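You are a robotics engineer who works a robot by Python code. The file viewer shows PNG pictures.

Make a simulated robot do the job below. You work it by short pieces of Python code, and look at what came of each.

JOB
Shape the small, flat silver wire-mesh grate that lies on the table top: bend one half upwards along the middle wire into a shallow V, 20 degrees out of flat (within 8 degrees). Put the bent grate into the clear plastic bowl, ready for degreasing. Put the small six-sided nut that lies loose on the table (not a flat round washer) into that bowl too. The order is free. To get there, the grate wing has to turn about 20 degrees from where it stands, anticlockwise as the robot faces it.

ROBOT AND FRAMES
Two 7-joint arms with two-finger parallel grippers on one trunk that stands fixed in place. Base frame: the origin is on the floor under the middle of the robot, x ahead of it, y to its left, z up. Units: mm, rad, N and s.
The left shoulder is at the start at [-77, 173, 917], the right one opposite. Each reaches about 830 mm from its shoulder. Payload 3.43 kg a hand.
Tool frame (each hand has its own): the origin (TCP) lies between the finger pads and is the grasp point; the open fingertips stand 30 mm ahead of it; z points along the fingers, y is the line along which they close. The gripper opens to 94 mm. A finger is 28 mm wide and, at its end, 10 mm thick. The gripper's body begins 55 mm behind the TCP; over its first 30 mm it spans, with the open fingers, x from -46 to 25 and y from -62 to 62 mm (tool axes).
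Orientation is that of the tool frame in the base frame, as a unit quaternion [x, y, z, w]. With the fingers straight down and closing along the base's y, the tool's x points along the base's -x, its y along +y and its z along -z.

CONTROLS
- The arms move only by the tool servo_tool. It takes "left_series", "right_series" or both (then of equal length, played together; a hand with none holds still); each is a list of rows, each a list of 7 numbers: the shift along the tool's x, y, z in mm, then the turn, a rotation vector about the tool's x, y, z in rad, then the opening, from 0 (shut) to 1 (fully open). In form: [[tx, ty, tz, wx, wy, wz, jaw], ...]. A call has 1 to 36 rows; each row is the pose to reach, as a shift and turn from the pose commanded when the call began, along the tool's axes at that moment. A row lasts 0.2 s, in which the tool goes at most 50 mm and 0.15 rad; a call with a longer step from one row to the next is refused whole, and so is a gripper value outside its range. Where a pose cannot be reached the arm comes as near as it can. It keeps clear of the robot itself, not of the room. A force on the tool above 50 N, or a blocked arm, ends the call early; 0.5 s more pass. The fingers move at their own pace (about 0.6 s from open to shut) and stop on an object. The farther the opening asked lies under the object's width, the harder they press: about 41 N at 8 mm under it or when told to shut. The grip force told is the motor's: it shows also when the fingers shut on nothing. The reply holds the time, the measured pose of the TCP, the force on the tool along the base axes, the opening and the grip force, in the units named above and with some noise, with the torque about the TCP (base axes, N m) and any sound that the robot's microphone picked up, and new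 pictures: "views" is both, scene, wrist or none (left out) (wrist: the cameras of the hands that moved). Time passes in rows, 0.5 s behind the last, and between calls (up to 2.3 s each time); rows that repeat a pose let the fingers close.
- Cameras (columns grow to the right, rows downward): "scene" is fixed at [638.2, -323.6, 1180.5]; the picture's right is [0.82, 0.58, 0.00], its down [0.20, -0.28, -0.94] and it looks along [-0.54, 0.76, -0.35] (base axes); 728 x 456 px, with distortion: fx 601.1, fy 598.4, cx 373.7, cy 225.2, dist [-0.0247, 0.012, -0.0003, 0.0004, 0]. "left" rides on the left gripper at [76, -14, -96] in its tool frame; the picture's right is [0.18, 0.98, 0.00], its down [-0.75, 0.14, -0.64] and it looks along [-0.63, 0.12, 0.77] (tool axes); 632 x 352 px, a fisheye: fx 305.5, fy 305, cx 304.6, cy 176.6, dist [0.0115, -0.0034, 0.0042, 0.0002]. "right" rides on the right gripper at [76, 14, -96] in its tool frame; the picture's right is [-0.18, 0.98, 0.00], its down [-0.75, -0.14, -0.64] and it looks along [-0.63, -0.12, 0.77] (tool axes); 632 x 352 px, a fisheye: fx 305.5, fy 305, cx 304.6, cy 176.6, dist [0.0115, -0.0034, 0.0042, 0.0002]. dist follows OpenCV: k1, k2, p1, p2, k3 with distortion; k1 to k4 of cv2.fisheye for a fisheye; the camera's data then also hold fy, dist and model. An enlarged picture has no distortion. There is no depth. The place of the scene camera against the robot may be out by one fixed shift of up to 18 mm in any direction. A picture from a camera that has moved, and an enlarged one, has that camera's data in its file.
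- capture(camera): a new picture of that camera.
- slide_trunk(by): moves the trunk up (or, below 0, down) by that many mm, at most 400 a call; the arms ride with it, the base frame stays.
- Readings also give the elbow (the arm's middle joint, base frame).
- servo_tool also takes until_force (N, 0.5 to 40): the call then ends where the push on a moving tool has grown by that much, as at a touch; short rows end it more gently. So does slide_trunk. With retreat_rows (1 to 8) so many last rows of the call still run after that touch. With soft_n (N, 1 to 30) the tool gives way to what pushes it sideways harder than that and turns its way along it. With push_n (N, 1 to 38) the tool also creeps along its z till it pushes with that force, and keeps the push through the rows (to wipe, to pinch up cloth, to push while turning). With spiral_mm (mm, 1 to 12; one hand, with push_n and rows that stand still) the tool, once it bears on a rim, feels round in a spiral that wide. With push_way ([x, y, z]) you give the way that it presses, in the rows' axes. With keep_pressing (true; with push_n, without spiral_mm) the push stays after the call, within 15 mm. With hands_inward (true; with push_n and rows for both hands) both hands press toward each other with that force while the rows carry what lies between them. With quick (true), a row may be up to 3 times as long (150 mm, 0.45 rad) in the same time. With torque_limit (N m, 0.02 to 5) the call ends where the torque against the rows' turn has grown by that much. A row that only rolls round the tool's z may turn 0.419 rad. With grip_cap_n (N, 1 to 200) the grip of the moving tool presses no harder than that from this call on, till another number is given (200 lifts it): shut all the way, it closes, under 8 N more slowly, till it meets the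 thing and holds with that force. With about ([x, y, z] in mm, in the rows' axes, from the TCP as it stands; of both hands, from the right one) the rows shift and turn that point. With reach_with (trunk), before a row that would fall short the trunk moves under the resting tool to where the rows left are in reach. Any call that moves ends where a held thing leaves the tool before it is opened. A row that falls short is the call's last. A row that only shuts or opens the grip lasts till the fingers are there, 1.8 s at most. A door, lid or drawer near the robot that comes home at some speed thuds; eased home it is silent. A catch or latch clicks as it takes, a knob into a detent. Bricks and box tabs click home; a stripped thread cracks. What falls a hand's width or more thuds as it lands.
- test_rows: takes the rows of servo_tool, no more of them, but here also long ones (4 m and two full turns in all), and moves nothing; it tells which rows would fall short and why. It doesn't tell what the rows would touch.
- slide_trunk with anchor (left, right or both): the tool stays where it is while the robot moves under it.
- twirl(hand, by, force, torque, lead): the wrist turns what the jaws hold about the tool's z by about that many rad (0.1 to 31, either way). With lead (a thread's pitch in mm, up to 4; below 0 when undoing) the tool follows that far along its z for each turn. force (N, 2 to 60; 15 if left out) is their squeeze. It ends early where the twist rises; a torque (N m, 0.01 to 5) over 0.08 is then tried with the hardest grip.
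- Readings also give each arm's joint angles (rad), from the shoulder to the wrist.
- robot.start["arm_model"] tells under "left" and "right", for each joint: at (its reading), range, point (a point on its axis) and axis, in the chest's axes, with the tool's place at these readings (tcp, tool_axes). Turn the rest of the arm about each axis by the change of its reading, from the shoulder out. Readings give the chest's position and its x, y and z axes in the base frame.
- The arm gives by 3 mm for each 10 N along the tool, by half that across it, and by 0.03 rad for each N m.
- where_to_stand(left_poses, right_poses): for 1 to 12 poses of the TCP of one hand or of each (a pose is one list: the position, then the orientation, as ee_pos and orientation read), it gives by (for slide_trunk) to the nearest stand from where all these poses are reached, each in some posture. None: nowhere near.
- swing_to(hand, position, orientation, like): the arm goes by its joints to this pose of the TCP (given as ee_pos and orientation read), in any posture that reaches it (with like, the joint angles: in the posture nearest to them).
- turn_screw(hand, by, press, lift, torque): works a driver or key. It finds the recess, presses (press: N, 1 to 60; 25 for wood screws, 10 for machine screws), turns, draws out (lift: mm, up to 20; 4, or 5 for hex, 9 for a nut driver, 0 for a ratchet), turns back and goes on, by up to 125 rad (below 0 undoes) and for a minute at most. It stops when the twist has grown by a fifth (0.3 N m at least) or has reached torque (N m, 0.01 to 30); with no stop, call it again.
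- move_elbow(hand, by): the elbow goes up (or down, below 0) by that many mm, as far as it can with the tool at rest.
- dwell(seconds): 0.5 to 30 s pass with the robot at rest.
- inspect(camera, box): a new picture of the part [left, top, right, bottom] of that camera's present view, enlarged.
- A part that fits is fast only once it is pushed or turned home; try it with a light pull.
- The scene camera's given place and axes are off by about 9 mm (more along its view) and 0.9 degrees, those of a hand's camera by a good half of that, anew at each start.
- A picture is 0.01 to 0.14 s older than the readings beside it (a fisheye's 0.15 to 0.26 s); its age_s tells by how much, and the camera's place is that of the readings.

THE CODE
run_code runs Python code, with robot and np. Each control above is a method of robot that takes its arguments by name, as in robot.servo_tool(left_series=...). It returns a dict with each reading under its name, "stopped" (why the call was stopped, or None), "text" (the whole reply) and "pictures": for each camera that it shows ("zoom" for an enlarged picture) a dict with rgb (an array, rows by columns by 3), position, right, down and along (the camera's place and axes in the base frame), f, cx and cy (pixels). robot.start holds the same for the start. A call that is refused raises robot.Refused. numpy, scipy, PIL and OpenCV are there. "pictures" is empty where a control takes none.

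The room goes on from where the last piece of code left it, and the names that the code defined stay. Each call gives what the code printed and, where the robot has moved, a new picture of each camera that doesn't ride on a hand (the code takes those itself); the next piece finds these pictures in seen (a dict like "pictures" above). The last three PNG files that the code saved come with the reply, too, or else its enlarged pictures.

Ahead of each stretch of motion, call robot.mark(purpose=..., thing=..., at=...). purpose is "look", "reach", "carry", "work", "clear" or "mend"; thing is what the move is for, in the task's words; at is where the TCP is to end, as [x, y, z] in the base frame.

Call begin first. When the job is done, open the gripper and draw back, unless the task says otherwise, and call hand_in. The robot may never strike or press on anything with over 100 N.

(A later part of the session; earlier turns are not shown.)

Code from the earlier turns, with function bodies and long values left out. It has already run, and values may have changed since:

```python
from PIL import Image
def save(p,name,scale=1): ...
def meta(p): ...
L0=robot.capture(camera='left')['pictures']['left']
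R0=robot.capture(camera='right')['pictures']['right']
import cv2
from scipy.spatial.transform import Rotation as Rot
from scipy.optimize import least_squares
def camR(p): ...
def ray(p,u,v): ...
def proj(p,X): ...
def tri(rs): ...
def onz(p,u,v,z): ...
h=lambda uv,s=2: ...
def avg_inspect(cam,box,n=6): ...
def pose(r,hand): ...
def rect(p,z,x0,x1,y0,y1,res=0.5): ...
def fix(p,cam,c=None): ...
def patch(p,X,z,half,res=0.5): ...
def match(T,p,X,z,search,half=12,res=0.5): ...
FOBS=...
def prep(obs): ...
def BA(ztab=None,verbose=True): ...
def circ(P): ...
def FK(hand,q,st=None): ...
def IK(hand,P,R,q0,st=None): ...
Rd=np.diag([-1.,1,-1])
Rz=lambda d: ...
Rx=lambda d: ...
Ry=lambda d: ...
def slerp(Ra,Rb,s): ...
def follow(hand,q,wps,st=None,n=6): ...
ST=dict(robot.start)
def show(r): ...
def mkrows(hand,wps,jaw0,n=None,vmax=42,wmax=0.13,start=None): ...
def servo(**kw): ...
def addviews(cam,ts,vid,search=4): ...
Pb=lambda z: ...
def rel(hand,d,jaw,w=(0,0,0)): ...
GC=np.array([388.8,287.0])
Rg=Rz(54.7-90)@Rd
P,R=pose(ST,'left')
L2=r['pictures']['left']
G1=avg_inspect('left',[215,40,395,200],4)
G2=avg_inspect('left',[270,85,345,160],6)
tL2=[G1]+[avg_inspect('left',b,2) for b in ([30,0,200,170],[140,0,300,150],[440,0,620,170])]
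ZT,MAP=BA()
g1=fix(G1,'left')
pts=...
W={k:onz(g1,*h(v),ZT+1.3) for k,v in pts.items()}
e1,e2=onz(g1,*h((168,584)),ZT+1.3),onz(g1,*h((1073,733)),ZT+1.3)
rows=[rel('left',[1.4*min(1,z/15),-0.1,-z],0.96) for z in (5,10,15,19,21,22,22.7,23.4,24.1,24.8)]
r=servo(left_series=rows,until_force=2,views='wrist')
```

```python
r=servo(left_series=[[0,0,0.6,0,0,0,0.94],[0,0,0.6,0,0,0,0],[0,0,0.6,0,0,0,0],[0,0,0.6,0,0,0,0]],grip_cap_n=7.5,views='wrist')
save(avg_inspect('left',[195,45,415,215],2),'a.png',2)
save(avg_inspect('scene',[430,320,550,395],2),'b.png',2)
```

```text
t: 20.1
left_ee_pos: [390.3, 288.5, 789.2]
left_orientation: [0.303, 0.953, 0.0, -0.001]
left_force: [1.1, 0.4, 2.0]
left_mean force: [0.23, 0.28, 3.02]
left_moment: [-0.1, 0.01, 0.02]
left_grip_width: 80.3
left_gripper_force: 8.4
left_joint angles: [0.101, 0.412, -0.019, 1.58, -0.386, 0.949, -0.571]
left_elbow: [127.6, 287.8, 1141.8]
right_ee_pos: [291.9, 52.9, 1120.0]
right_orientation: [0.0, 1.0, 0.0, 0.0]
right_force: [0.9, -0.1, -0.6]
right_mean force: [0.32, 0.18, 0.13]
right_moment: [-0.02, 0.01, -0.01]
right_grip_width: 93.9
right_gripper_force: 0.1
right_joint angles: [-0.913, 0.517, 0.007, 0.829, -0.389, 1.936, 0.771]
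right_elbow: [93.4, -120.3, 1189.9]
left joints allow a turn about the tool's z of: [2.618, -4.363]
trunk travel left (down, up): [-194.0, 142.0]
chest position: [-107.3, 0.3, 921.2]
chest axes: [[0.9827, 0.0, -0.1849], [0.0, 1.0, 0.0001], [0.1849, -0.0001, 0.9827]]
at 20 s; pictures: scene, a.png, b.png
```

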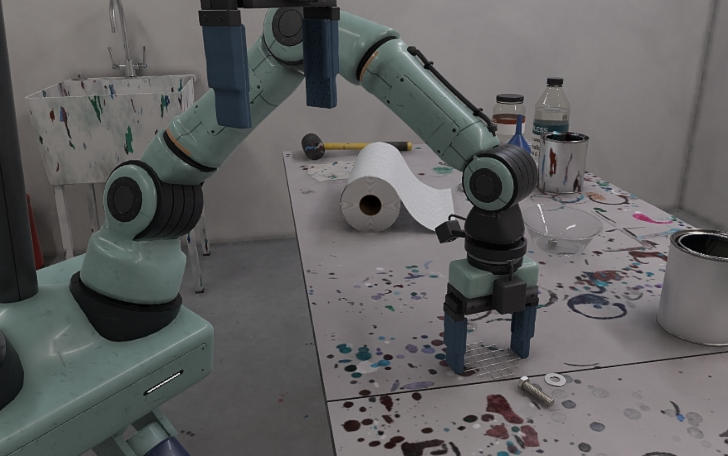

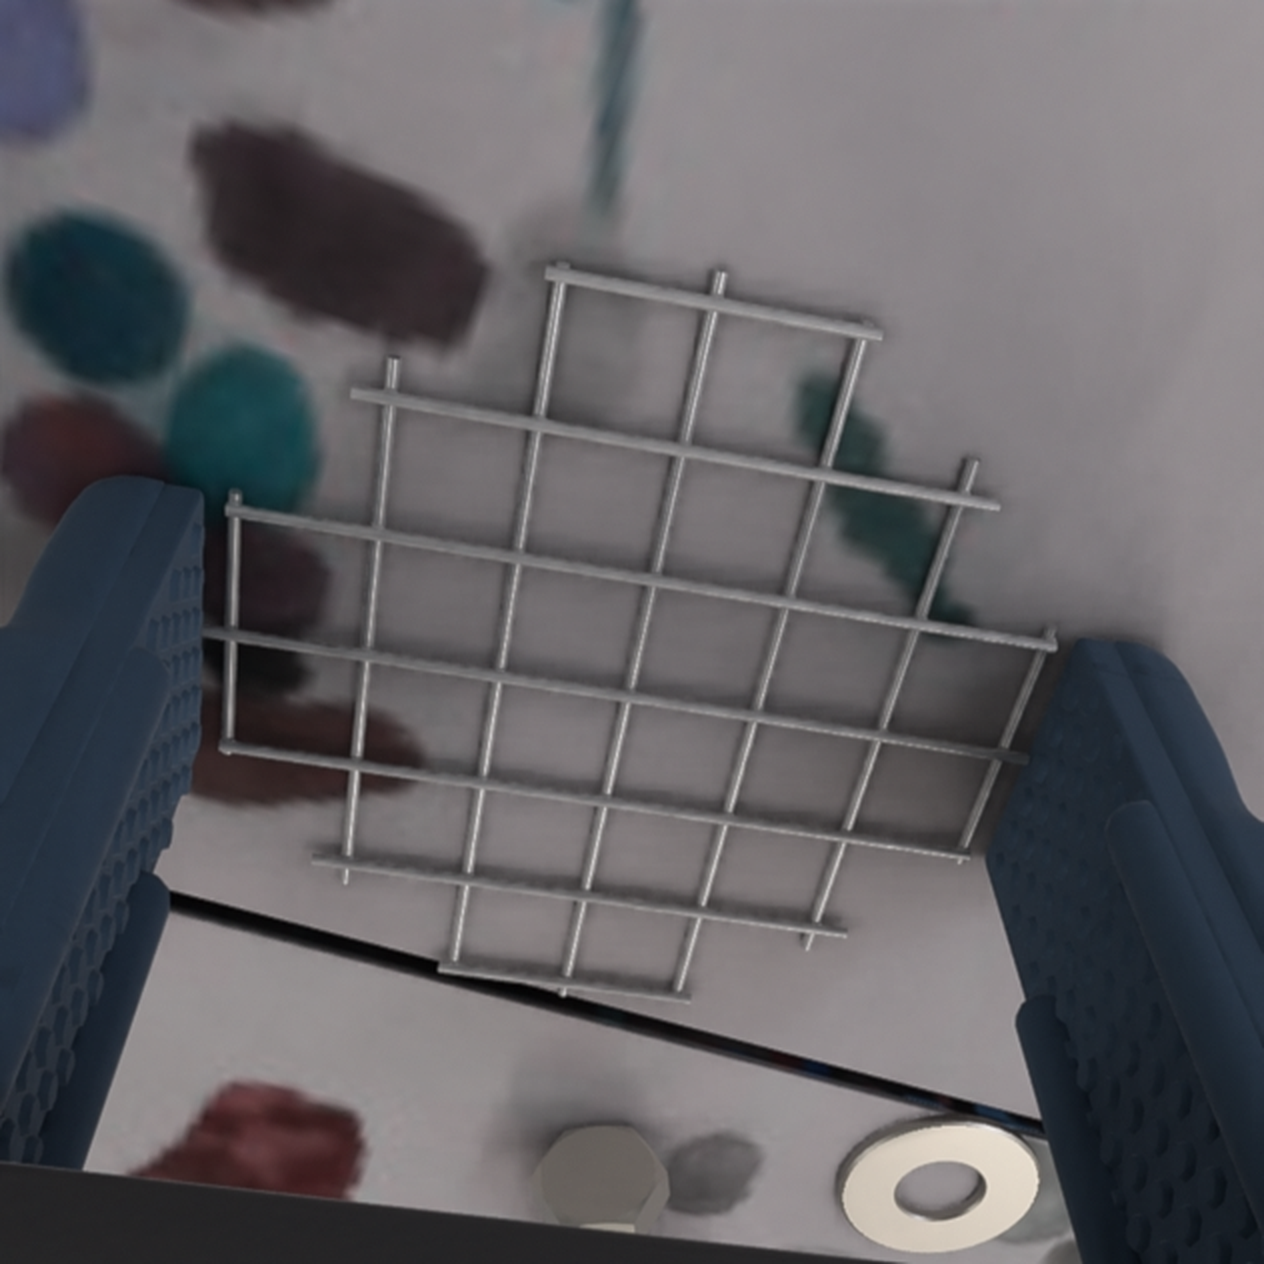

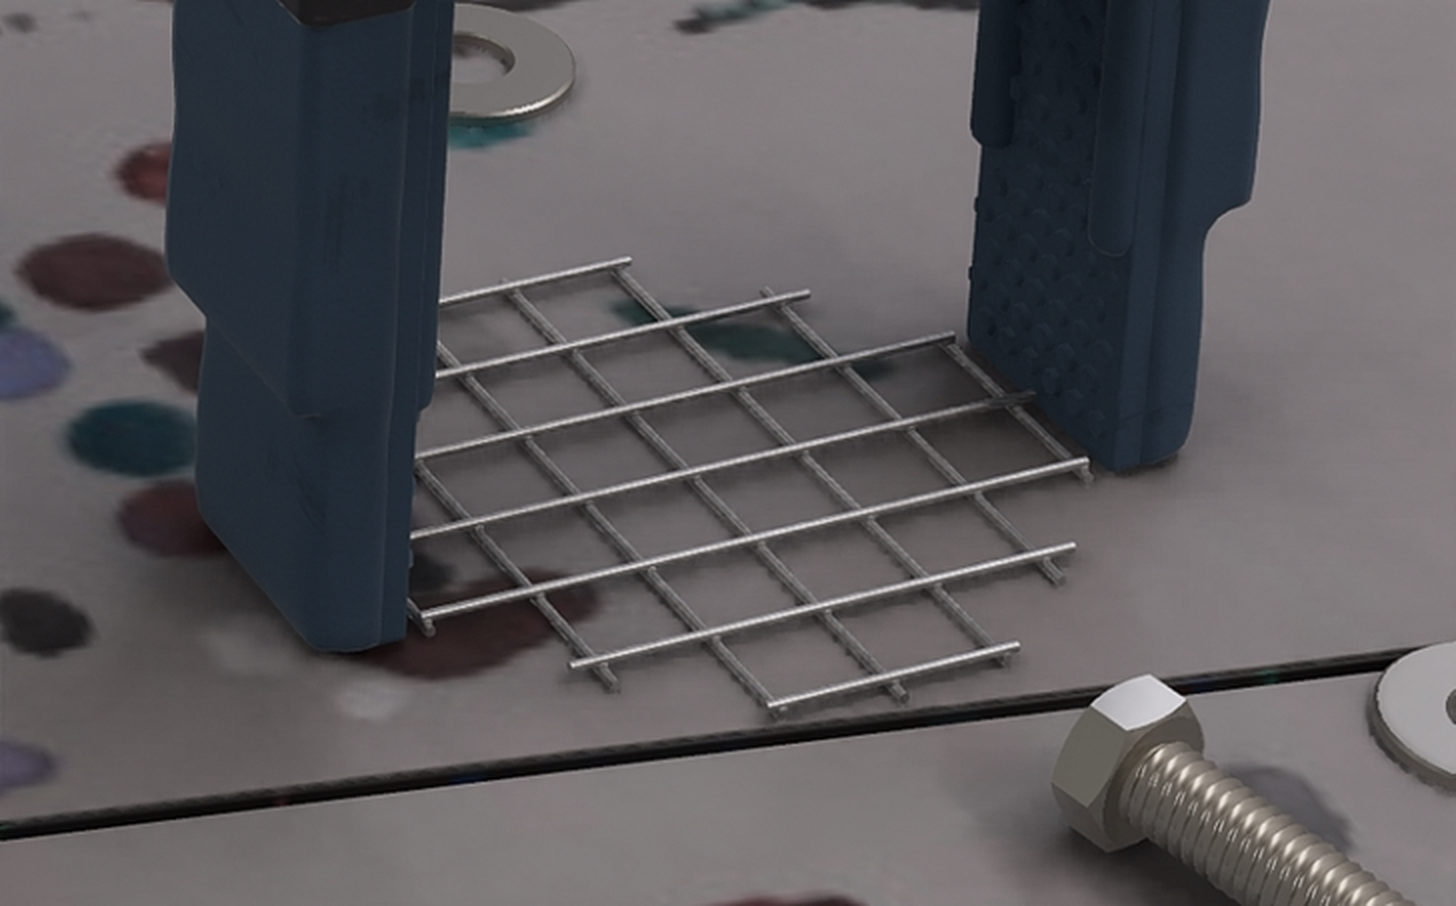

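```python
psi=20;G=np.array([375,195,875.]);jv=Rz(psi)@[0,1,0];iv=Rz(psi)@[1,0,0]
RLe=Rz(psi-90)@Rd;RLp=Rz(psi)@Rx(-90)@Rd;RRp=Rz(psi)@Rx(90)@Rd
P,R=pose(ST,'left');Pr,Rr=pose(ST,'right')
wl=[(P+[0,0,30],R,0),(G+[0,0,29],RLe,0)]
wr=[(G-150*jv+[-40,0,95],slerp(Rr,RRp,0.65),0.5),(G-92*jv,RRp,0.3)]
rr=mkrows('right',wr,1);rl=mkrows('left',wl,0,n=len(rr))
print(len(rr),robot.test_rows(left_series=rl,right_series=rr)['text'])
q=follow('left',np.array(ST['left_joint angles']),[('h',G+[0,0,29],RLe),('mid',G+75*jv+[0,0,70],slerp(RLe,RLp,.5)),('pre',G+92*jv,RLp),('pinch',G+34*jv,RLp)],ST)
q=follow('right',np.array(ST['right_joint angles']),[('via',)+wr[0][:2],('pre',)+wr[1][:2],('pinch',G-34*jv,RRp),('bent',G-34*(Rz(psi)@Rx(-28)@[0,1,0]),Rz(psi)@Rx(62)@Rd)],ST)
```

```text
16 every row is in reach
left h [-0.06  0.27  0.15  1.55 -0.44  1.24 -0.93] err 0.0/0.0 elbow [  92.  266. 1177.]
left mid [ 0.4   0.31  0.08  1.32  0.45  1.63 -0.99] err 0.0/0.0 elbow [  91.  321. 1150.]
left pre [ 0.7   0.49  0.06  1.69  1.16  1.64 -0.96] err 0.0/0.0 elbow [  99.  375. 1098.]
left pinch [ 0.61  0.48  0.1   1.77  1.22  1.5  -0.98] err 0.0/0.0 elbow [ 109.  361. 1104.]
right via [-0.17  0.55  0.2   1.28  0.56  1.28 -0.09] err 0.0/0.0 elbow [ 160. -224. 1131.]
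right pre [ 0.01  1.02  0.4   1.12  0.85  1.37 -0.51] err 0.0/0.0 elbow [ 234. -212.  996.]
right pinch [-0.06  1.03  0.42  1.18  0.88  1.25 -0.54] err 0.0/0.0 elbow [ 235. -189.  999.]
right bent [-0.3   0.84  0.2   1.17  0.6   1.15 -0.23] err 0.0/0.0 elbow [ 205. -158. 1073.]
at 20 s; pictures: scene
```

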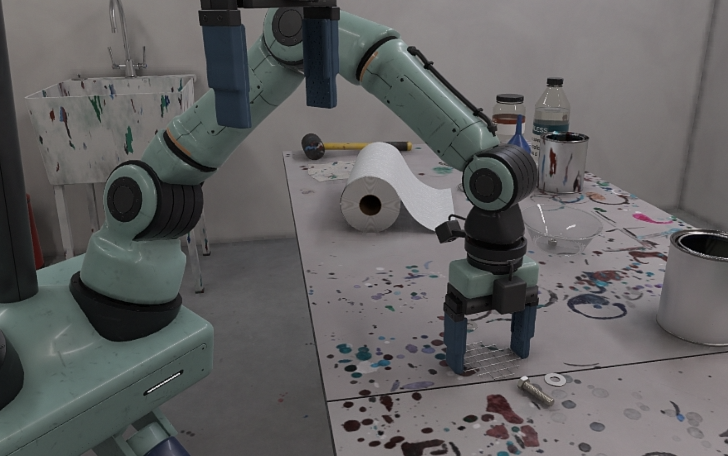

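```python
robot.mark(purpose='carry',thing='wire-mesh grate',at=(G+[0,0,29]).tolist())
r=servo(left_series=rl,right_series=rr,views='wrist');print(r['stopped'])
HL=avg_inspect('left',[195,45,415,215],3);save(HL,'a.png',2)
save(r['pictures']['right'],'b.png',2)
```

```text
t: 23.8
left_ee_pos: [373.8, 195.0, 904.1]
left_orientation: [0.573, 0.82, 0.0, 0.001]
left_force: [-0.6, -0.8, 0.6]
left_moment: [0.0, -0.02, -0.01]
left_grip_width: 80.3
left_gripper_force: 8.1
left_joint angles: [-0.061, 0.26, 0.145, 1.564, -0.44, 1.225, -0.923]
left_elbow: [90.3, 266.9, 1177.0]
right_ee_pos: [407.4, 109.3, 876.0]
right_orientation: [-0.122, 0.697, 0.696, -0.122]
right_force: [0.2, -0.4, -0.7]
right_moment: [-0.01, 0.04, 0.02]
right_grip_width: 29.2
right_gripper_force: 0.0
right_joint angles: [0.024, 1.026, 0.428, 1.117, 0.826, 1.354, -0.496]
right_elbow: [235.1, -212.2, 994.5]
left joints allow a turn about the tool's z of: [2.094, -4.014]
right joints allow a turn about the tool's z of: [3.665, -3.316]
trunk travel left (down, up): [-194.0, 142.0]
chest position: [-107.2, 0.4, 921.2]
chest axes: [[0.9827, 0.0, -0.1851], [0.0, 1.0, 0.0], [0.1851, 0.0, 0.9827]]
None
at 24 s; pictures: scene, a.png, b.png
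```

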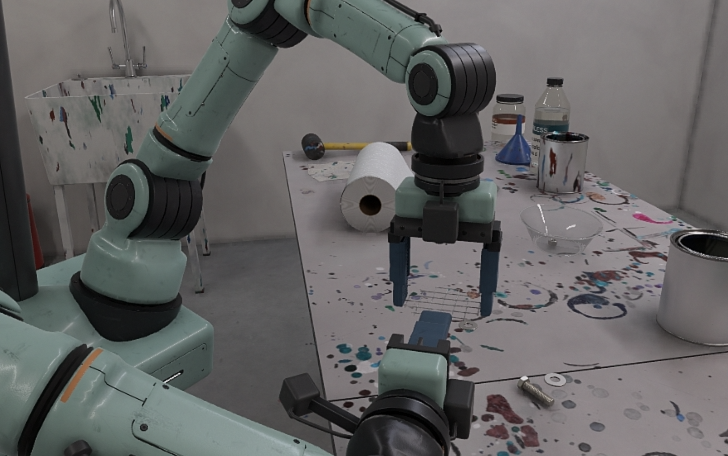

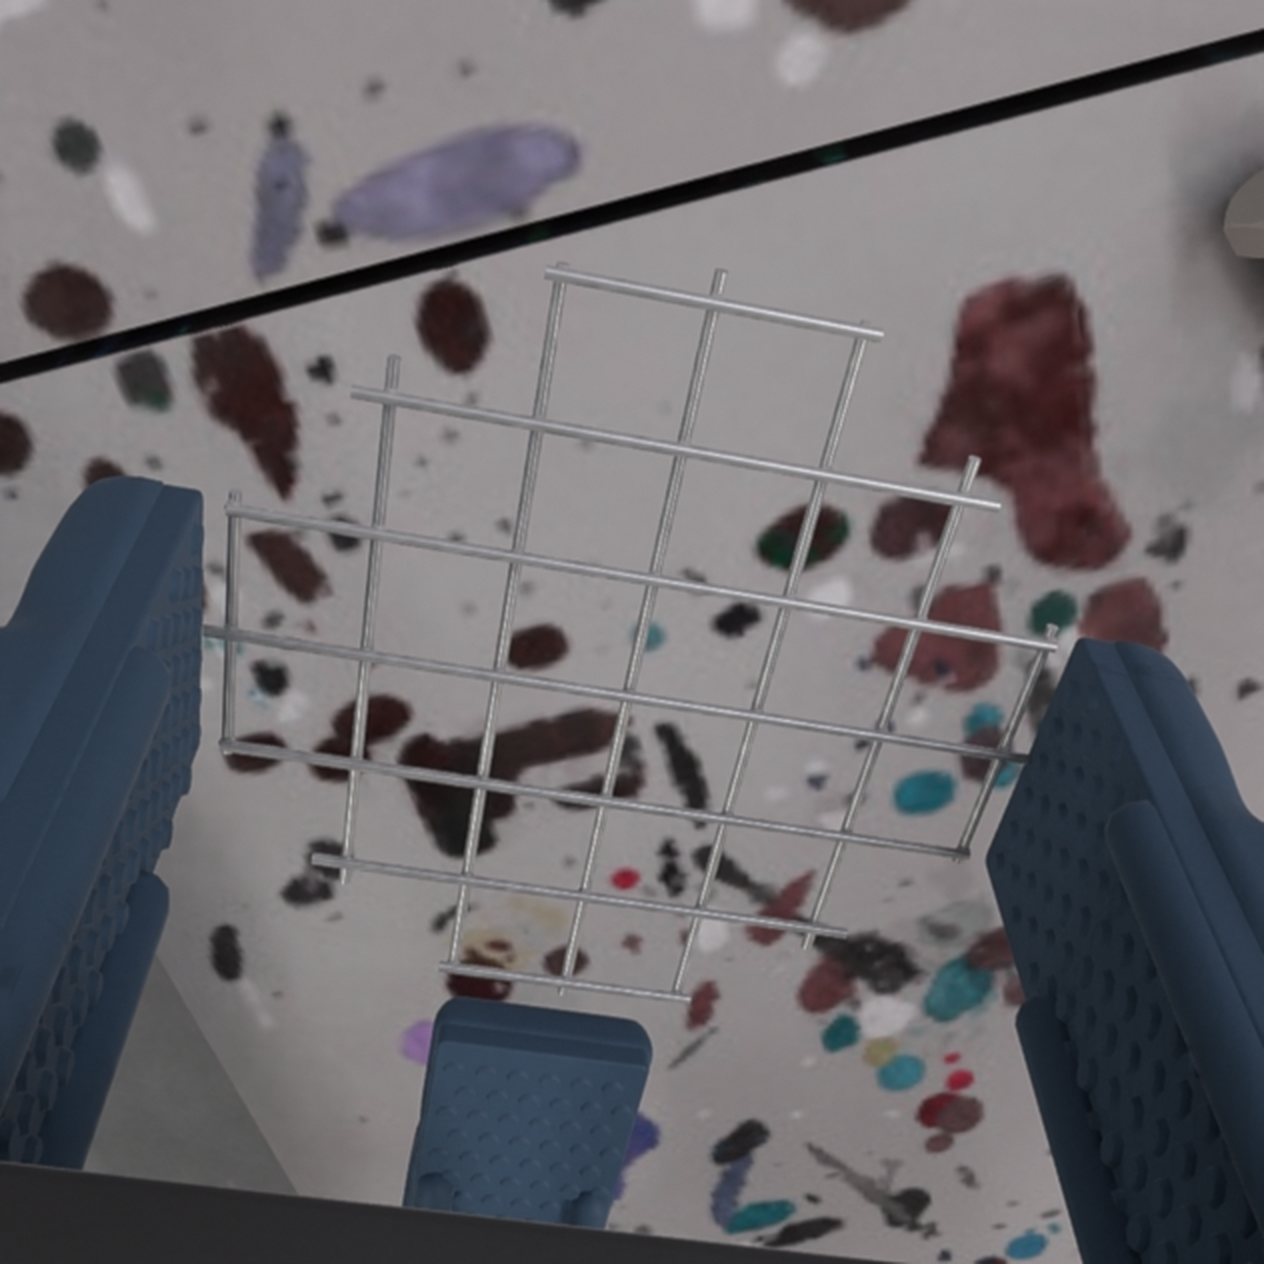

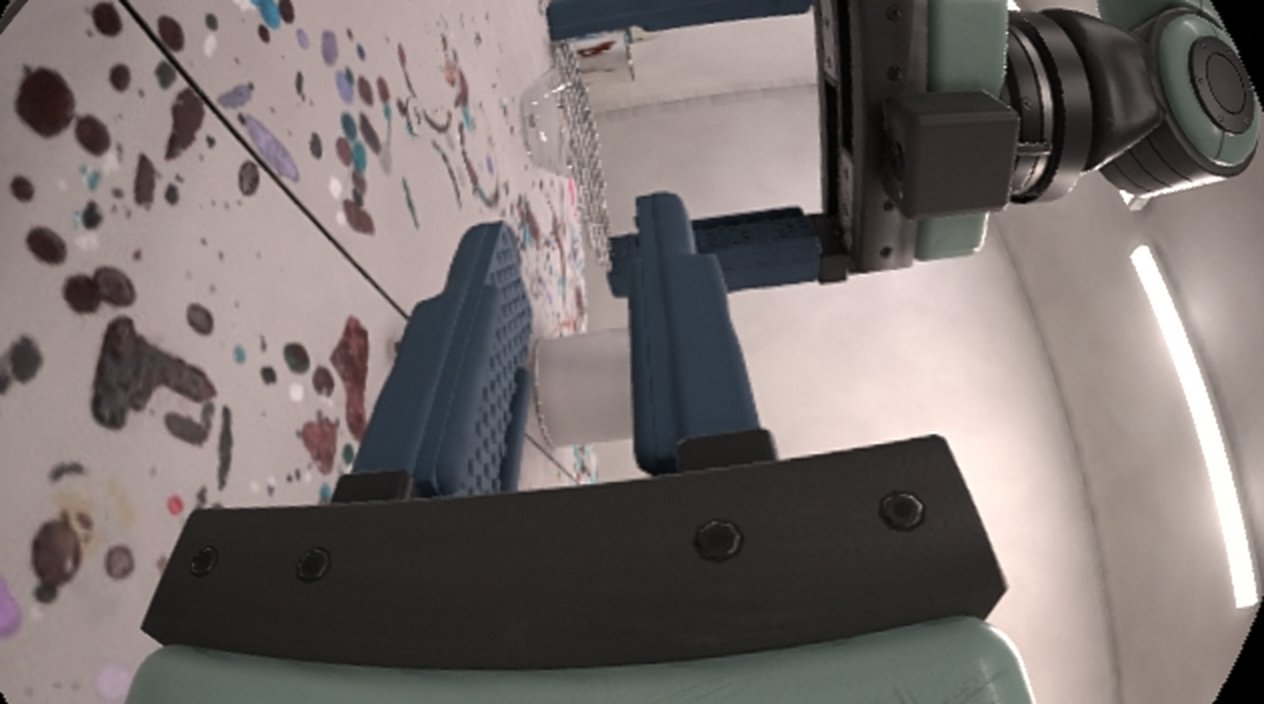

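```python
PIT=12.66;RAD=40.6
def gpt(i,j,zz,ang=0):
    p=np.array([i,j,zz],float)
    return Rx(-ang)@p if j<0 else p
def gsegs(ang=0):
    S=[]
    for k in range(-3,4):
        L=np.sqrt(RAD**2-(k*PIT)**2)
        S.append((gpt(-L,k*PIT,0.45,ang),gpt(L,k*PIT,0.45,ang)))
        S.append((gpt(k*PIT,0,-0.45,ang),gpt(k*PIT,L,-0.45,ang)));S.append((gpt(k*PIT,-1e-6,-0.45,ang),gpt(k*PIT,-L,-0.45,ang)))
    return S
def overlay(p,cam,Pg,Rg_,ang=0,s=2,extra=()):
    q=fix(p,cam);im=cv2.resize(p['rgb'],None,fx=s,fy=s,interpolation=cv2.INTER_CUBIC)
    for a,b in gsegs(ang):
        uv=((proj(q,[Pg+Rg_@a,Pg+Rg_@b])+.5)*s-.5)*16
        cv2.line(im,tuple(int(x) for x in uv[0]),tuple(int(x) for x in uv[1]),(255,0,0),1,cv2.LINE_AA,4)
    for X in extra:
        u,v=(proj(q,X)[0]+.5)*s-.5;cv2.drawMarker(im,(int(round(u)),int(round(v))),(0,255,0),0,14)
    return im
def corners(hand):
    P,R=pose(ST,hand);w=ST[hand+'_grip_width']
    return [P+R@[a*13.6,b*(w/2+0.8),30.1] for a in (1,-1) for b in (1,-1)]
def fitg(obs,P0,R0,ang=0,free_ang=False):
    def f(x):
        R=R0@Rot.from_rotvec(x[3:6]).as_matrix();a=x[6] if free_ang else ang
        return np.concatenate([proj(q,P0+x[:3]+R@gpt(*m,a))[0]-uv for q,m,uv in obs]+[[1e-3*(x[6]-ang)]])
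    s=least_squares(f,np.r_[np.zeros(6),ang]);x=s.x
    return P0+x[:3],R0@Rot.from_rotvec(x[3:6]).as_matrix(),x[6],np.sqrt(np.mean(s.fun**2))
Lw=lambda k:np.sqrt(RAD**2-(k*PIT)**2)
top=lambda s,k:(s*Lw(k),k*PIT,0.45)
bot=lambda k,s:(k*PIT,s*Lw(k),-0.45)
q=fix(HL,'left')
obs=[(q,m,h(uv)) for m,uv in [(top(-1,3),(546,272)),(top(1,3),(883,335)),(top(-1,2),(351,392)),(top(1,2),(1000,506)),(top(-1,-2),(313,859)),(top(1,-2),(847,933)),(top(-1,-3),(440,966)),(top(1,-3),(691,998)),(top(1,1),(1056,646)),(top(-1,1),(226,509))]]
Pg,Rgg,_,e=fitg(obs,G,Rz(psi));print(Pg,Rot.from_matrix(Rgg).as_euler('xyz',degrees=True),e)
P,R=pose(ST,'left');print('in left tool',R.T@(Pg-P))
HR=avg_inspect('right',[225,5,365,165],3)
HS=avg_inspect('scene',[385,270,505,345],3)
ex=corners('left')+corners('right')
Image.fromarray(overlay(HL,'left',Pg,Rgg,extra=ex)).save('a.png');Image.fromarray(overlay(HR,'right',Pg,Rgg,extra=ex)).save('b.png');Image.fromarray(overlay(HS,'scene',Pg,Rgg,extra=ex)).save('c.png')
```

```text
[373.846 192.03  870.038] [-3.573  1.152 19.491] 5.147044380227079
in left tool [-2.749 -1.017 34.066]
at 24 s; pictures: a.png, b.png, c.png
```

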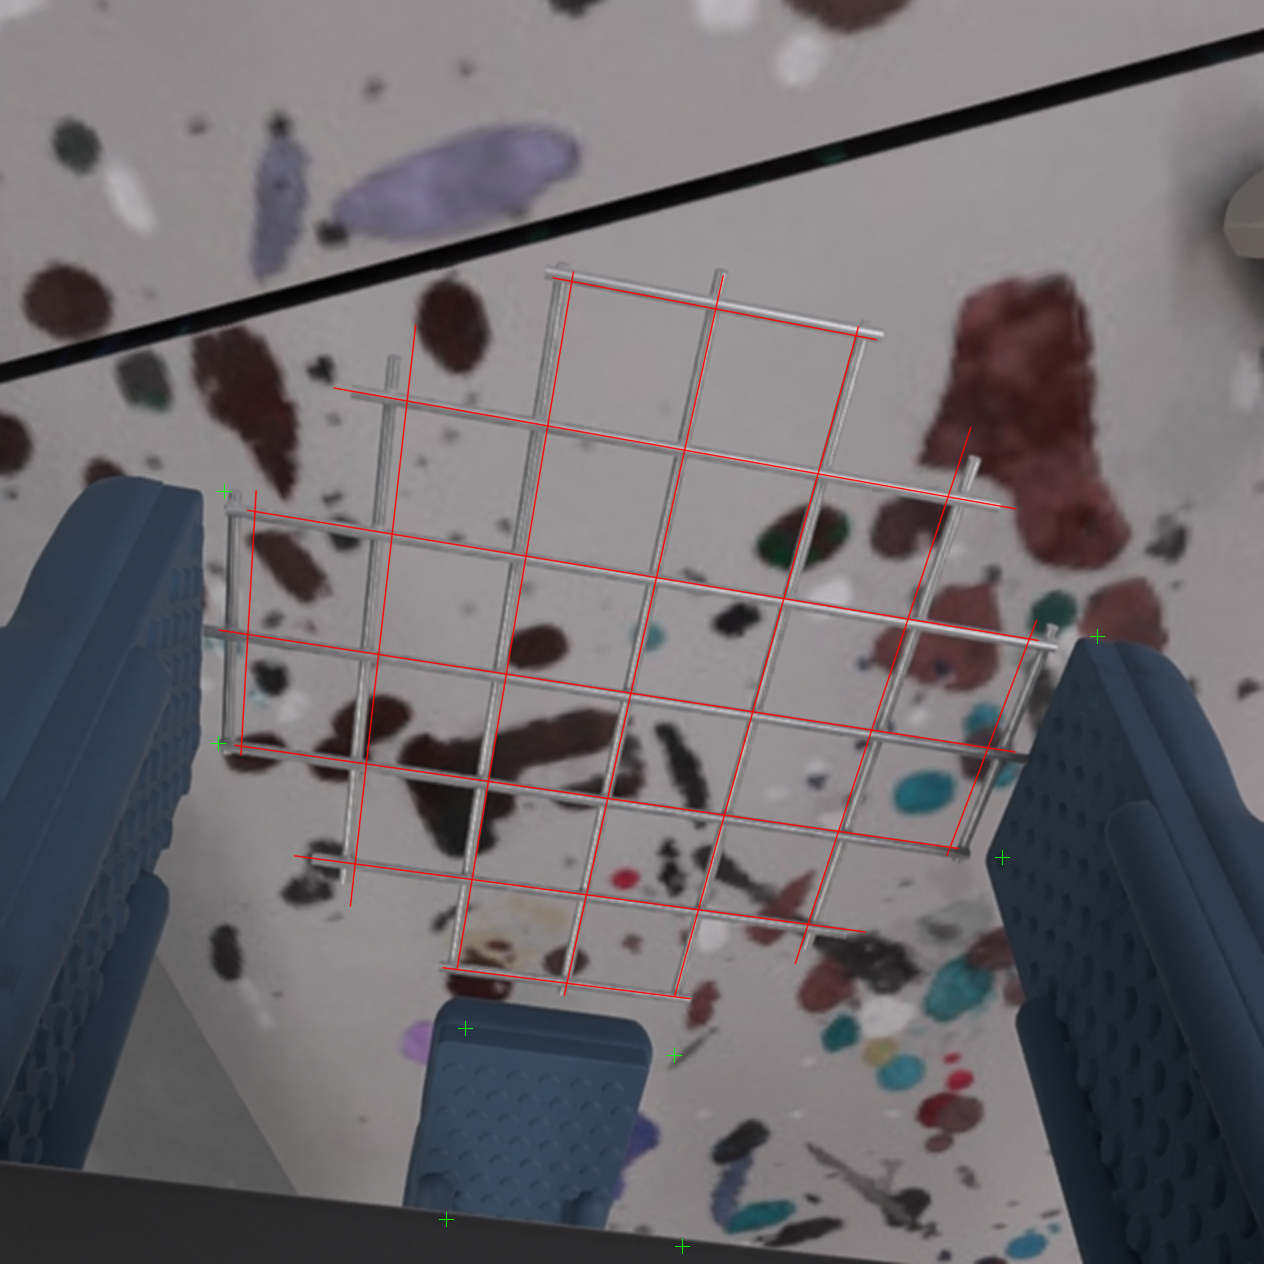

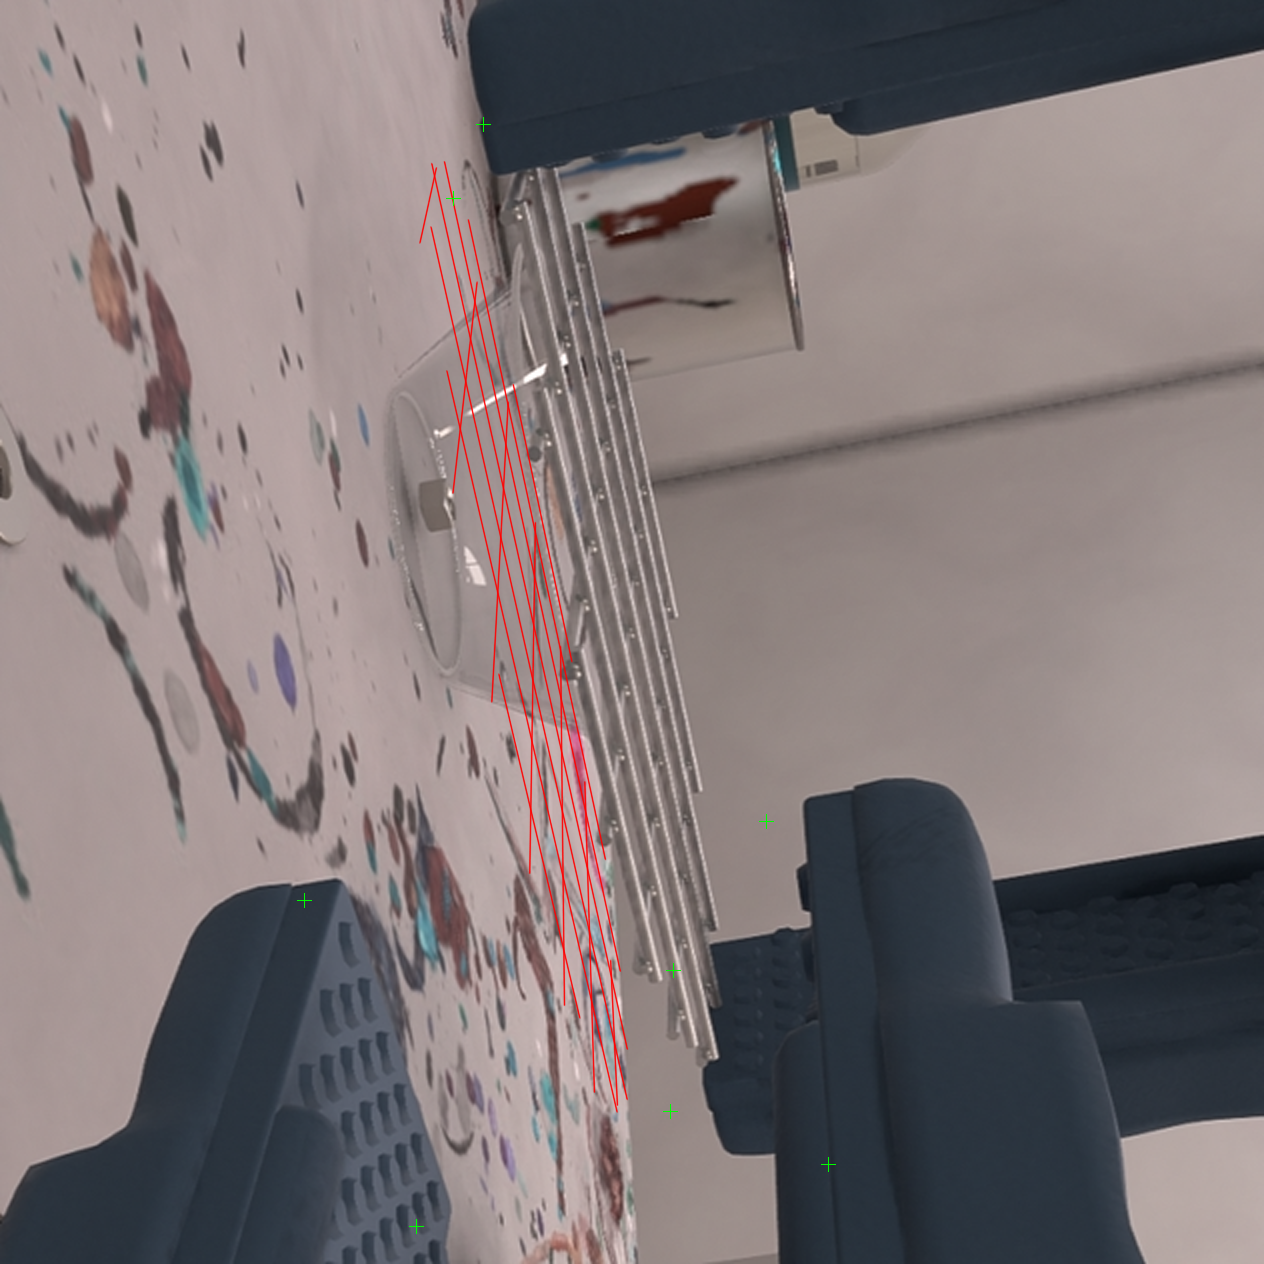

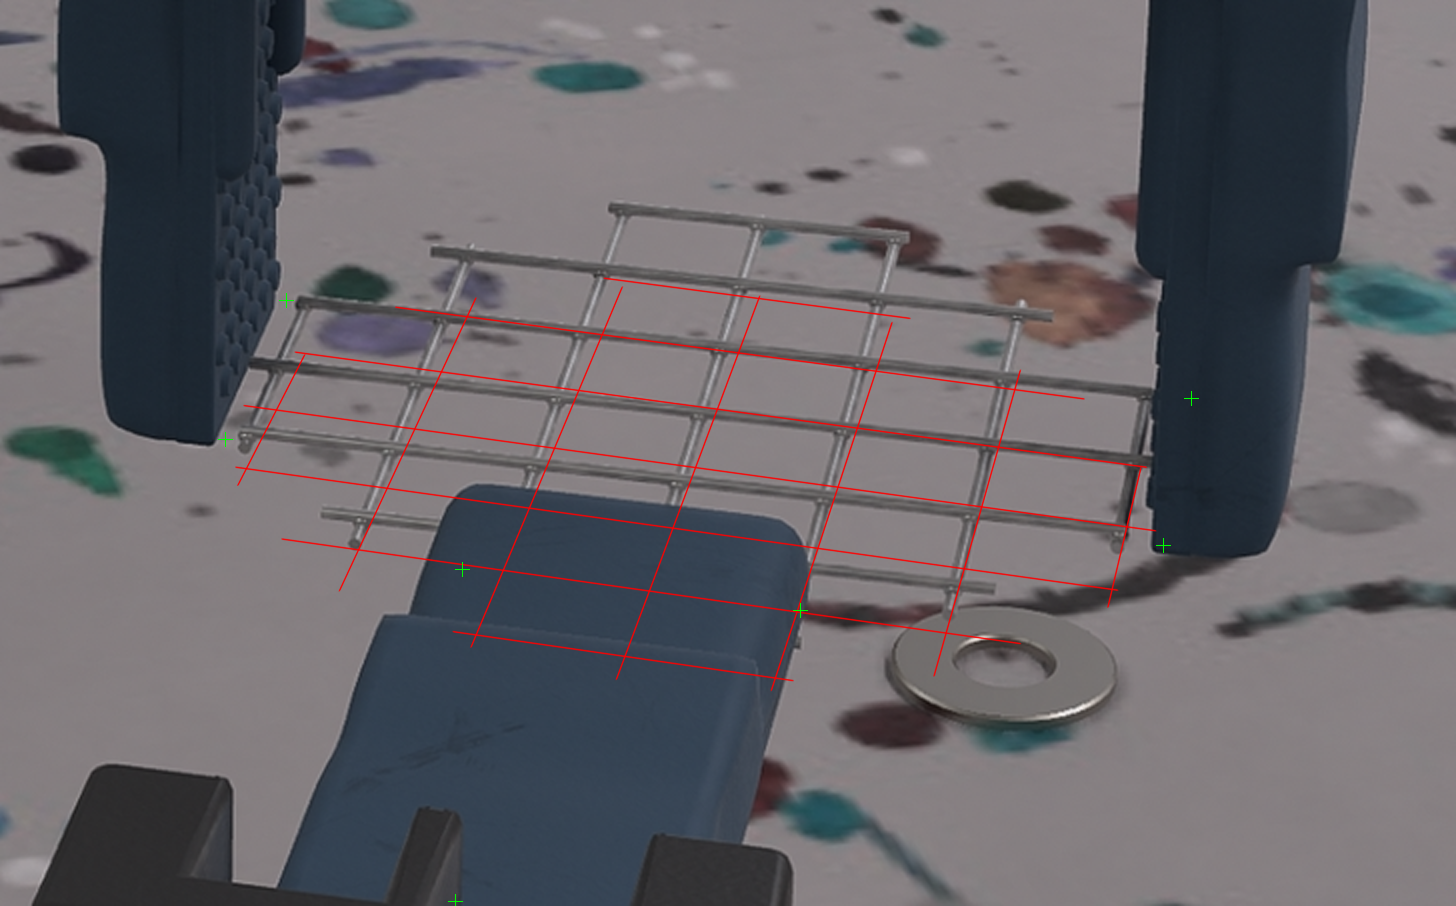

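```python
for nm,p,hand,st in (('L0',L0,'left',robot.start),('R0',R0,'right',robot.start),('HL',HL,'left',ST),('HR',HR,'right',ST),('rL',r['pictures']['left'],'left',ST),('rR',r['pictures']['right'],'right',ST)):
    P,R=pose(st,hand);print(nm,R.T@(p['position']-P),Rot.from_matrix(R.T@camR(p)).as_rotvec(), 'FK-TCP',FK(hand,st[hand+'_joint angles'],st)[0]-P)
for i in range(3): print(robot.capture(camera='right')['pictures']['right']['position'])
```

```text
L0 [ 76.1   -13.109 -95.526] [-0.579 -0.483  1.324] FK-TCP [ 0.239  1.856 -0.861]
R0 [ 76.9  12.7 -97.2] [-0.509 -0.612  1.676] FK-TCP [-0.234  1.437 -0.534]
HL [ 75.582 -15.076 -95.541] [-0.581 -0.482  1.325] FK-TCP [-0.396  0.338 -1.221]
HR [ 77.236  15.347 -96.622] [-0.506 -0.607  1.677] FK-TCP [-0.003  0.673 -1.298]
rL [ 75.582 -15.076 -95.541] [-0.581 -0.482  1.325] FK-TCP [-0.396  0.338 -1.221]
rR [ 77.236  15.347 -96.622] [-0.506 -0.607  1.677] FK-TCP [-0.003  0.673 -1.298]
[367.6  -7.8 891.5]
[367.6  -7.8 891.5]
[367.6  -7.8 891.5]
at 24 s; pictures: none, as the robot has not moved
```

```python
MNT={'left':(np.array([76,-14.3,-96.]),camR(dict(right=[0.1847,0.9828,0],down=[-0.7529,0.1415,-0.6428],along=[-0.6317,0.1187,0.766]))),
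     'right':(np.array([76,14.3,-96.]),camR(dict(right=[-0.1847,0.9828,0],down=[-0.7529,-0.1415,-0.6428],along=[-0.6317,-0.1187,0.766])))}
def tool(p,hand):
    R=camR(p)@MNT[hand][1].T;return np.array(p['position'])-R@MNT[hand][0],R
tl,tr=tool(L0,'left'),tool(R0,'right')
FOBS=[o[:3]+(tl if o[3][1]>200 else tr)+o[5:] for o in FOBS[:14]]
TL,TR=tool(HL,'left'),tool(HR,'right')
FOBS+=[('left',HL,h((204,489)),*TL,1,-1,80.3),('left',HL,h((1080,639)),*TL,1,1,80.3),('left',HL,h((985,860)),*TL,-1,1,80.3),
('right',HR,h((340,878)),*TR,1,-1,29.2),('right',HR,h((803,797)),*TR,1,1,29.2),
('right',HR,h((493,175)),*TL,-1,-1,80.3),('right',HR,h((708,943)),*TL,1,1,80.3),
('scene',HS,h((213,446)),*TL,-1,-1,80.3),('scene',HS,h((1151,555)),*TL,-1,1,80.3),
('left',HL,h((437,1036)),*TR,1,-1,29.2),('left',HL,h((649,1064)),*TR,-1,-1,29.2)]
ZT,MAP=BA()
print(TL[0],TR[0])
PIT=12.7;LEN={0:40.6,1:38.7,2:28.6,3:14.0}
Lw=lambda k:LEN[abs(k)]
def gsegs(ang=0):
    S=[]
    for k in range(-3,4):
        L=Lw(k)
        S.append((gpt(-L,k*PIT,0.45,ang),gpt(L,k*PIT,0.45,ang)))
        S.append((gpt(k*PIT,0,-0.45,ang),gpt(k*PIT,L,-0.45,ang)));S.append((gpt(k*PIT,-1e-6,-0.45,ang),gpt(k*PIT,-L,-0.45,ang)))
    return S
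def corners(hand,p):
    P,R=tool(p,hand);w=ST[hand+'_grip_width']
    return [P+R@[a*13.6,b*(w/2+0.8),30.1] for a in (1,-1) for b in (1,-1)]
q=fix(HL,'left');qs=fix(HS,'scene')
obs=[(q,m,h(uv)) for m,uv in [(top(-1,3),(546,272)),(top(1,3),(883,335)),(top(-1,2),(351,392)),(top(1,2),(1000,506)),(top(-1,-2),(313,859)),(top(1,-2),(847,933)),(top(-1,-3),(440,966)),(top(1,-3),(691,998)),(top(1,1),(1056,646)),(top(-1,1),(226,509))]]
obs+=[(qs,m,h(uv)) for m,uv in [(top(-1,3),(610,208)),(top(1,3),(908,237)),(top(-1,2),(432,251)),(top(1,2),(1053,315)),(top(-1,-2),(322,513)),(top(1,-2),(994,588))]]
Pg,Rgg,_,e=fitg(obs,G,Rz(psi));print(Pg,Rot.from_matrix(Rgg).as_euler('xyz',degrees=True),e)
print('in left tool',TL[1].T@(Pg-TL[0]),'in right tool',TR[1].T@(Pg-TR[0]),TR[1].T@Rgg)
ex=corners('left',HL)+corners('right',HR)
Image.fromarray(overlay(HL,'left',Pg,Rgg,extra=ex)).save('a.png');Image.fromarray(overlay(HR,'right',Pg,Rgg,extra=ex)).save('b.png');Image.fromarray(overlay(HS,'scene',Pg,Rgg,extra=ex)).save('c.png')
```

```text
{'scene': array([ 5.016, -6.234,  6.174, -0.007,  0.009,  0.014]), 'left': array([-0.919,  1.076, -9.374,  0.003,  0.006,  0.007]), 'right': array([ 6.777,  1.703,  0.401, -0.005, -0.001, -0.001])} 
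z 760.6015740874325 0.3828278203336687 finger [13.781  0.99  27.875] 
med res 0.09145933874735823 [0.283 0.105 0.275 0.204 0.294 0.179 0.401 1.282 0.427 0.517 0.516 0.519
 0.627 0.537 0.368 0.301 0.092 0.309 0.355 0.228 0.84  0.409 0.6   0.949
 0.585] 
views [('left', 0), ('left', 1), ('left', 2), ('right', 0)] [[-0.029  0.375 -0.378  0.     0.001 -0.001]
 [-0.221 -1.16  -0.017  0.    -0.003  0.004]
 [-0.368  0.617 -0.184 -0.001  0.001 -0.002]
 [ 0.523 -0.582  0.097  0.001  0.001 -0.   ]]
[373.174 194.305 903.649] [406.185 108.413 877.277]
[373.035 194.508 876.283] [-0.23  -0.333 20.046] 1.3815745144881837
in left tool [ 0.288 -0.086 27.365] in right tool [ 1.703 -1.036 92.241] [[-1.     0.001  0.005]
 [ 0.005 -0.004  1.   ]
 [ 0.001  1.     0.004]]
at 24 s; pictures: a.png, b.png, c.png
```

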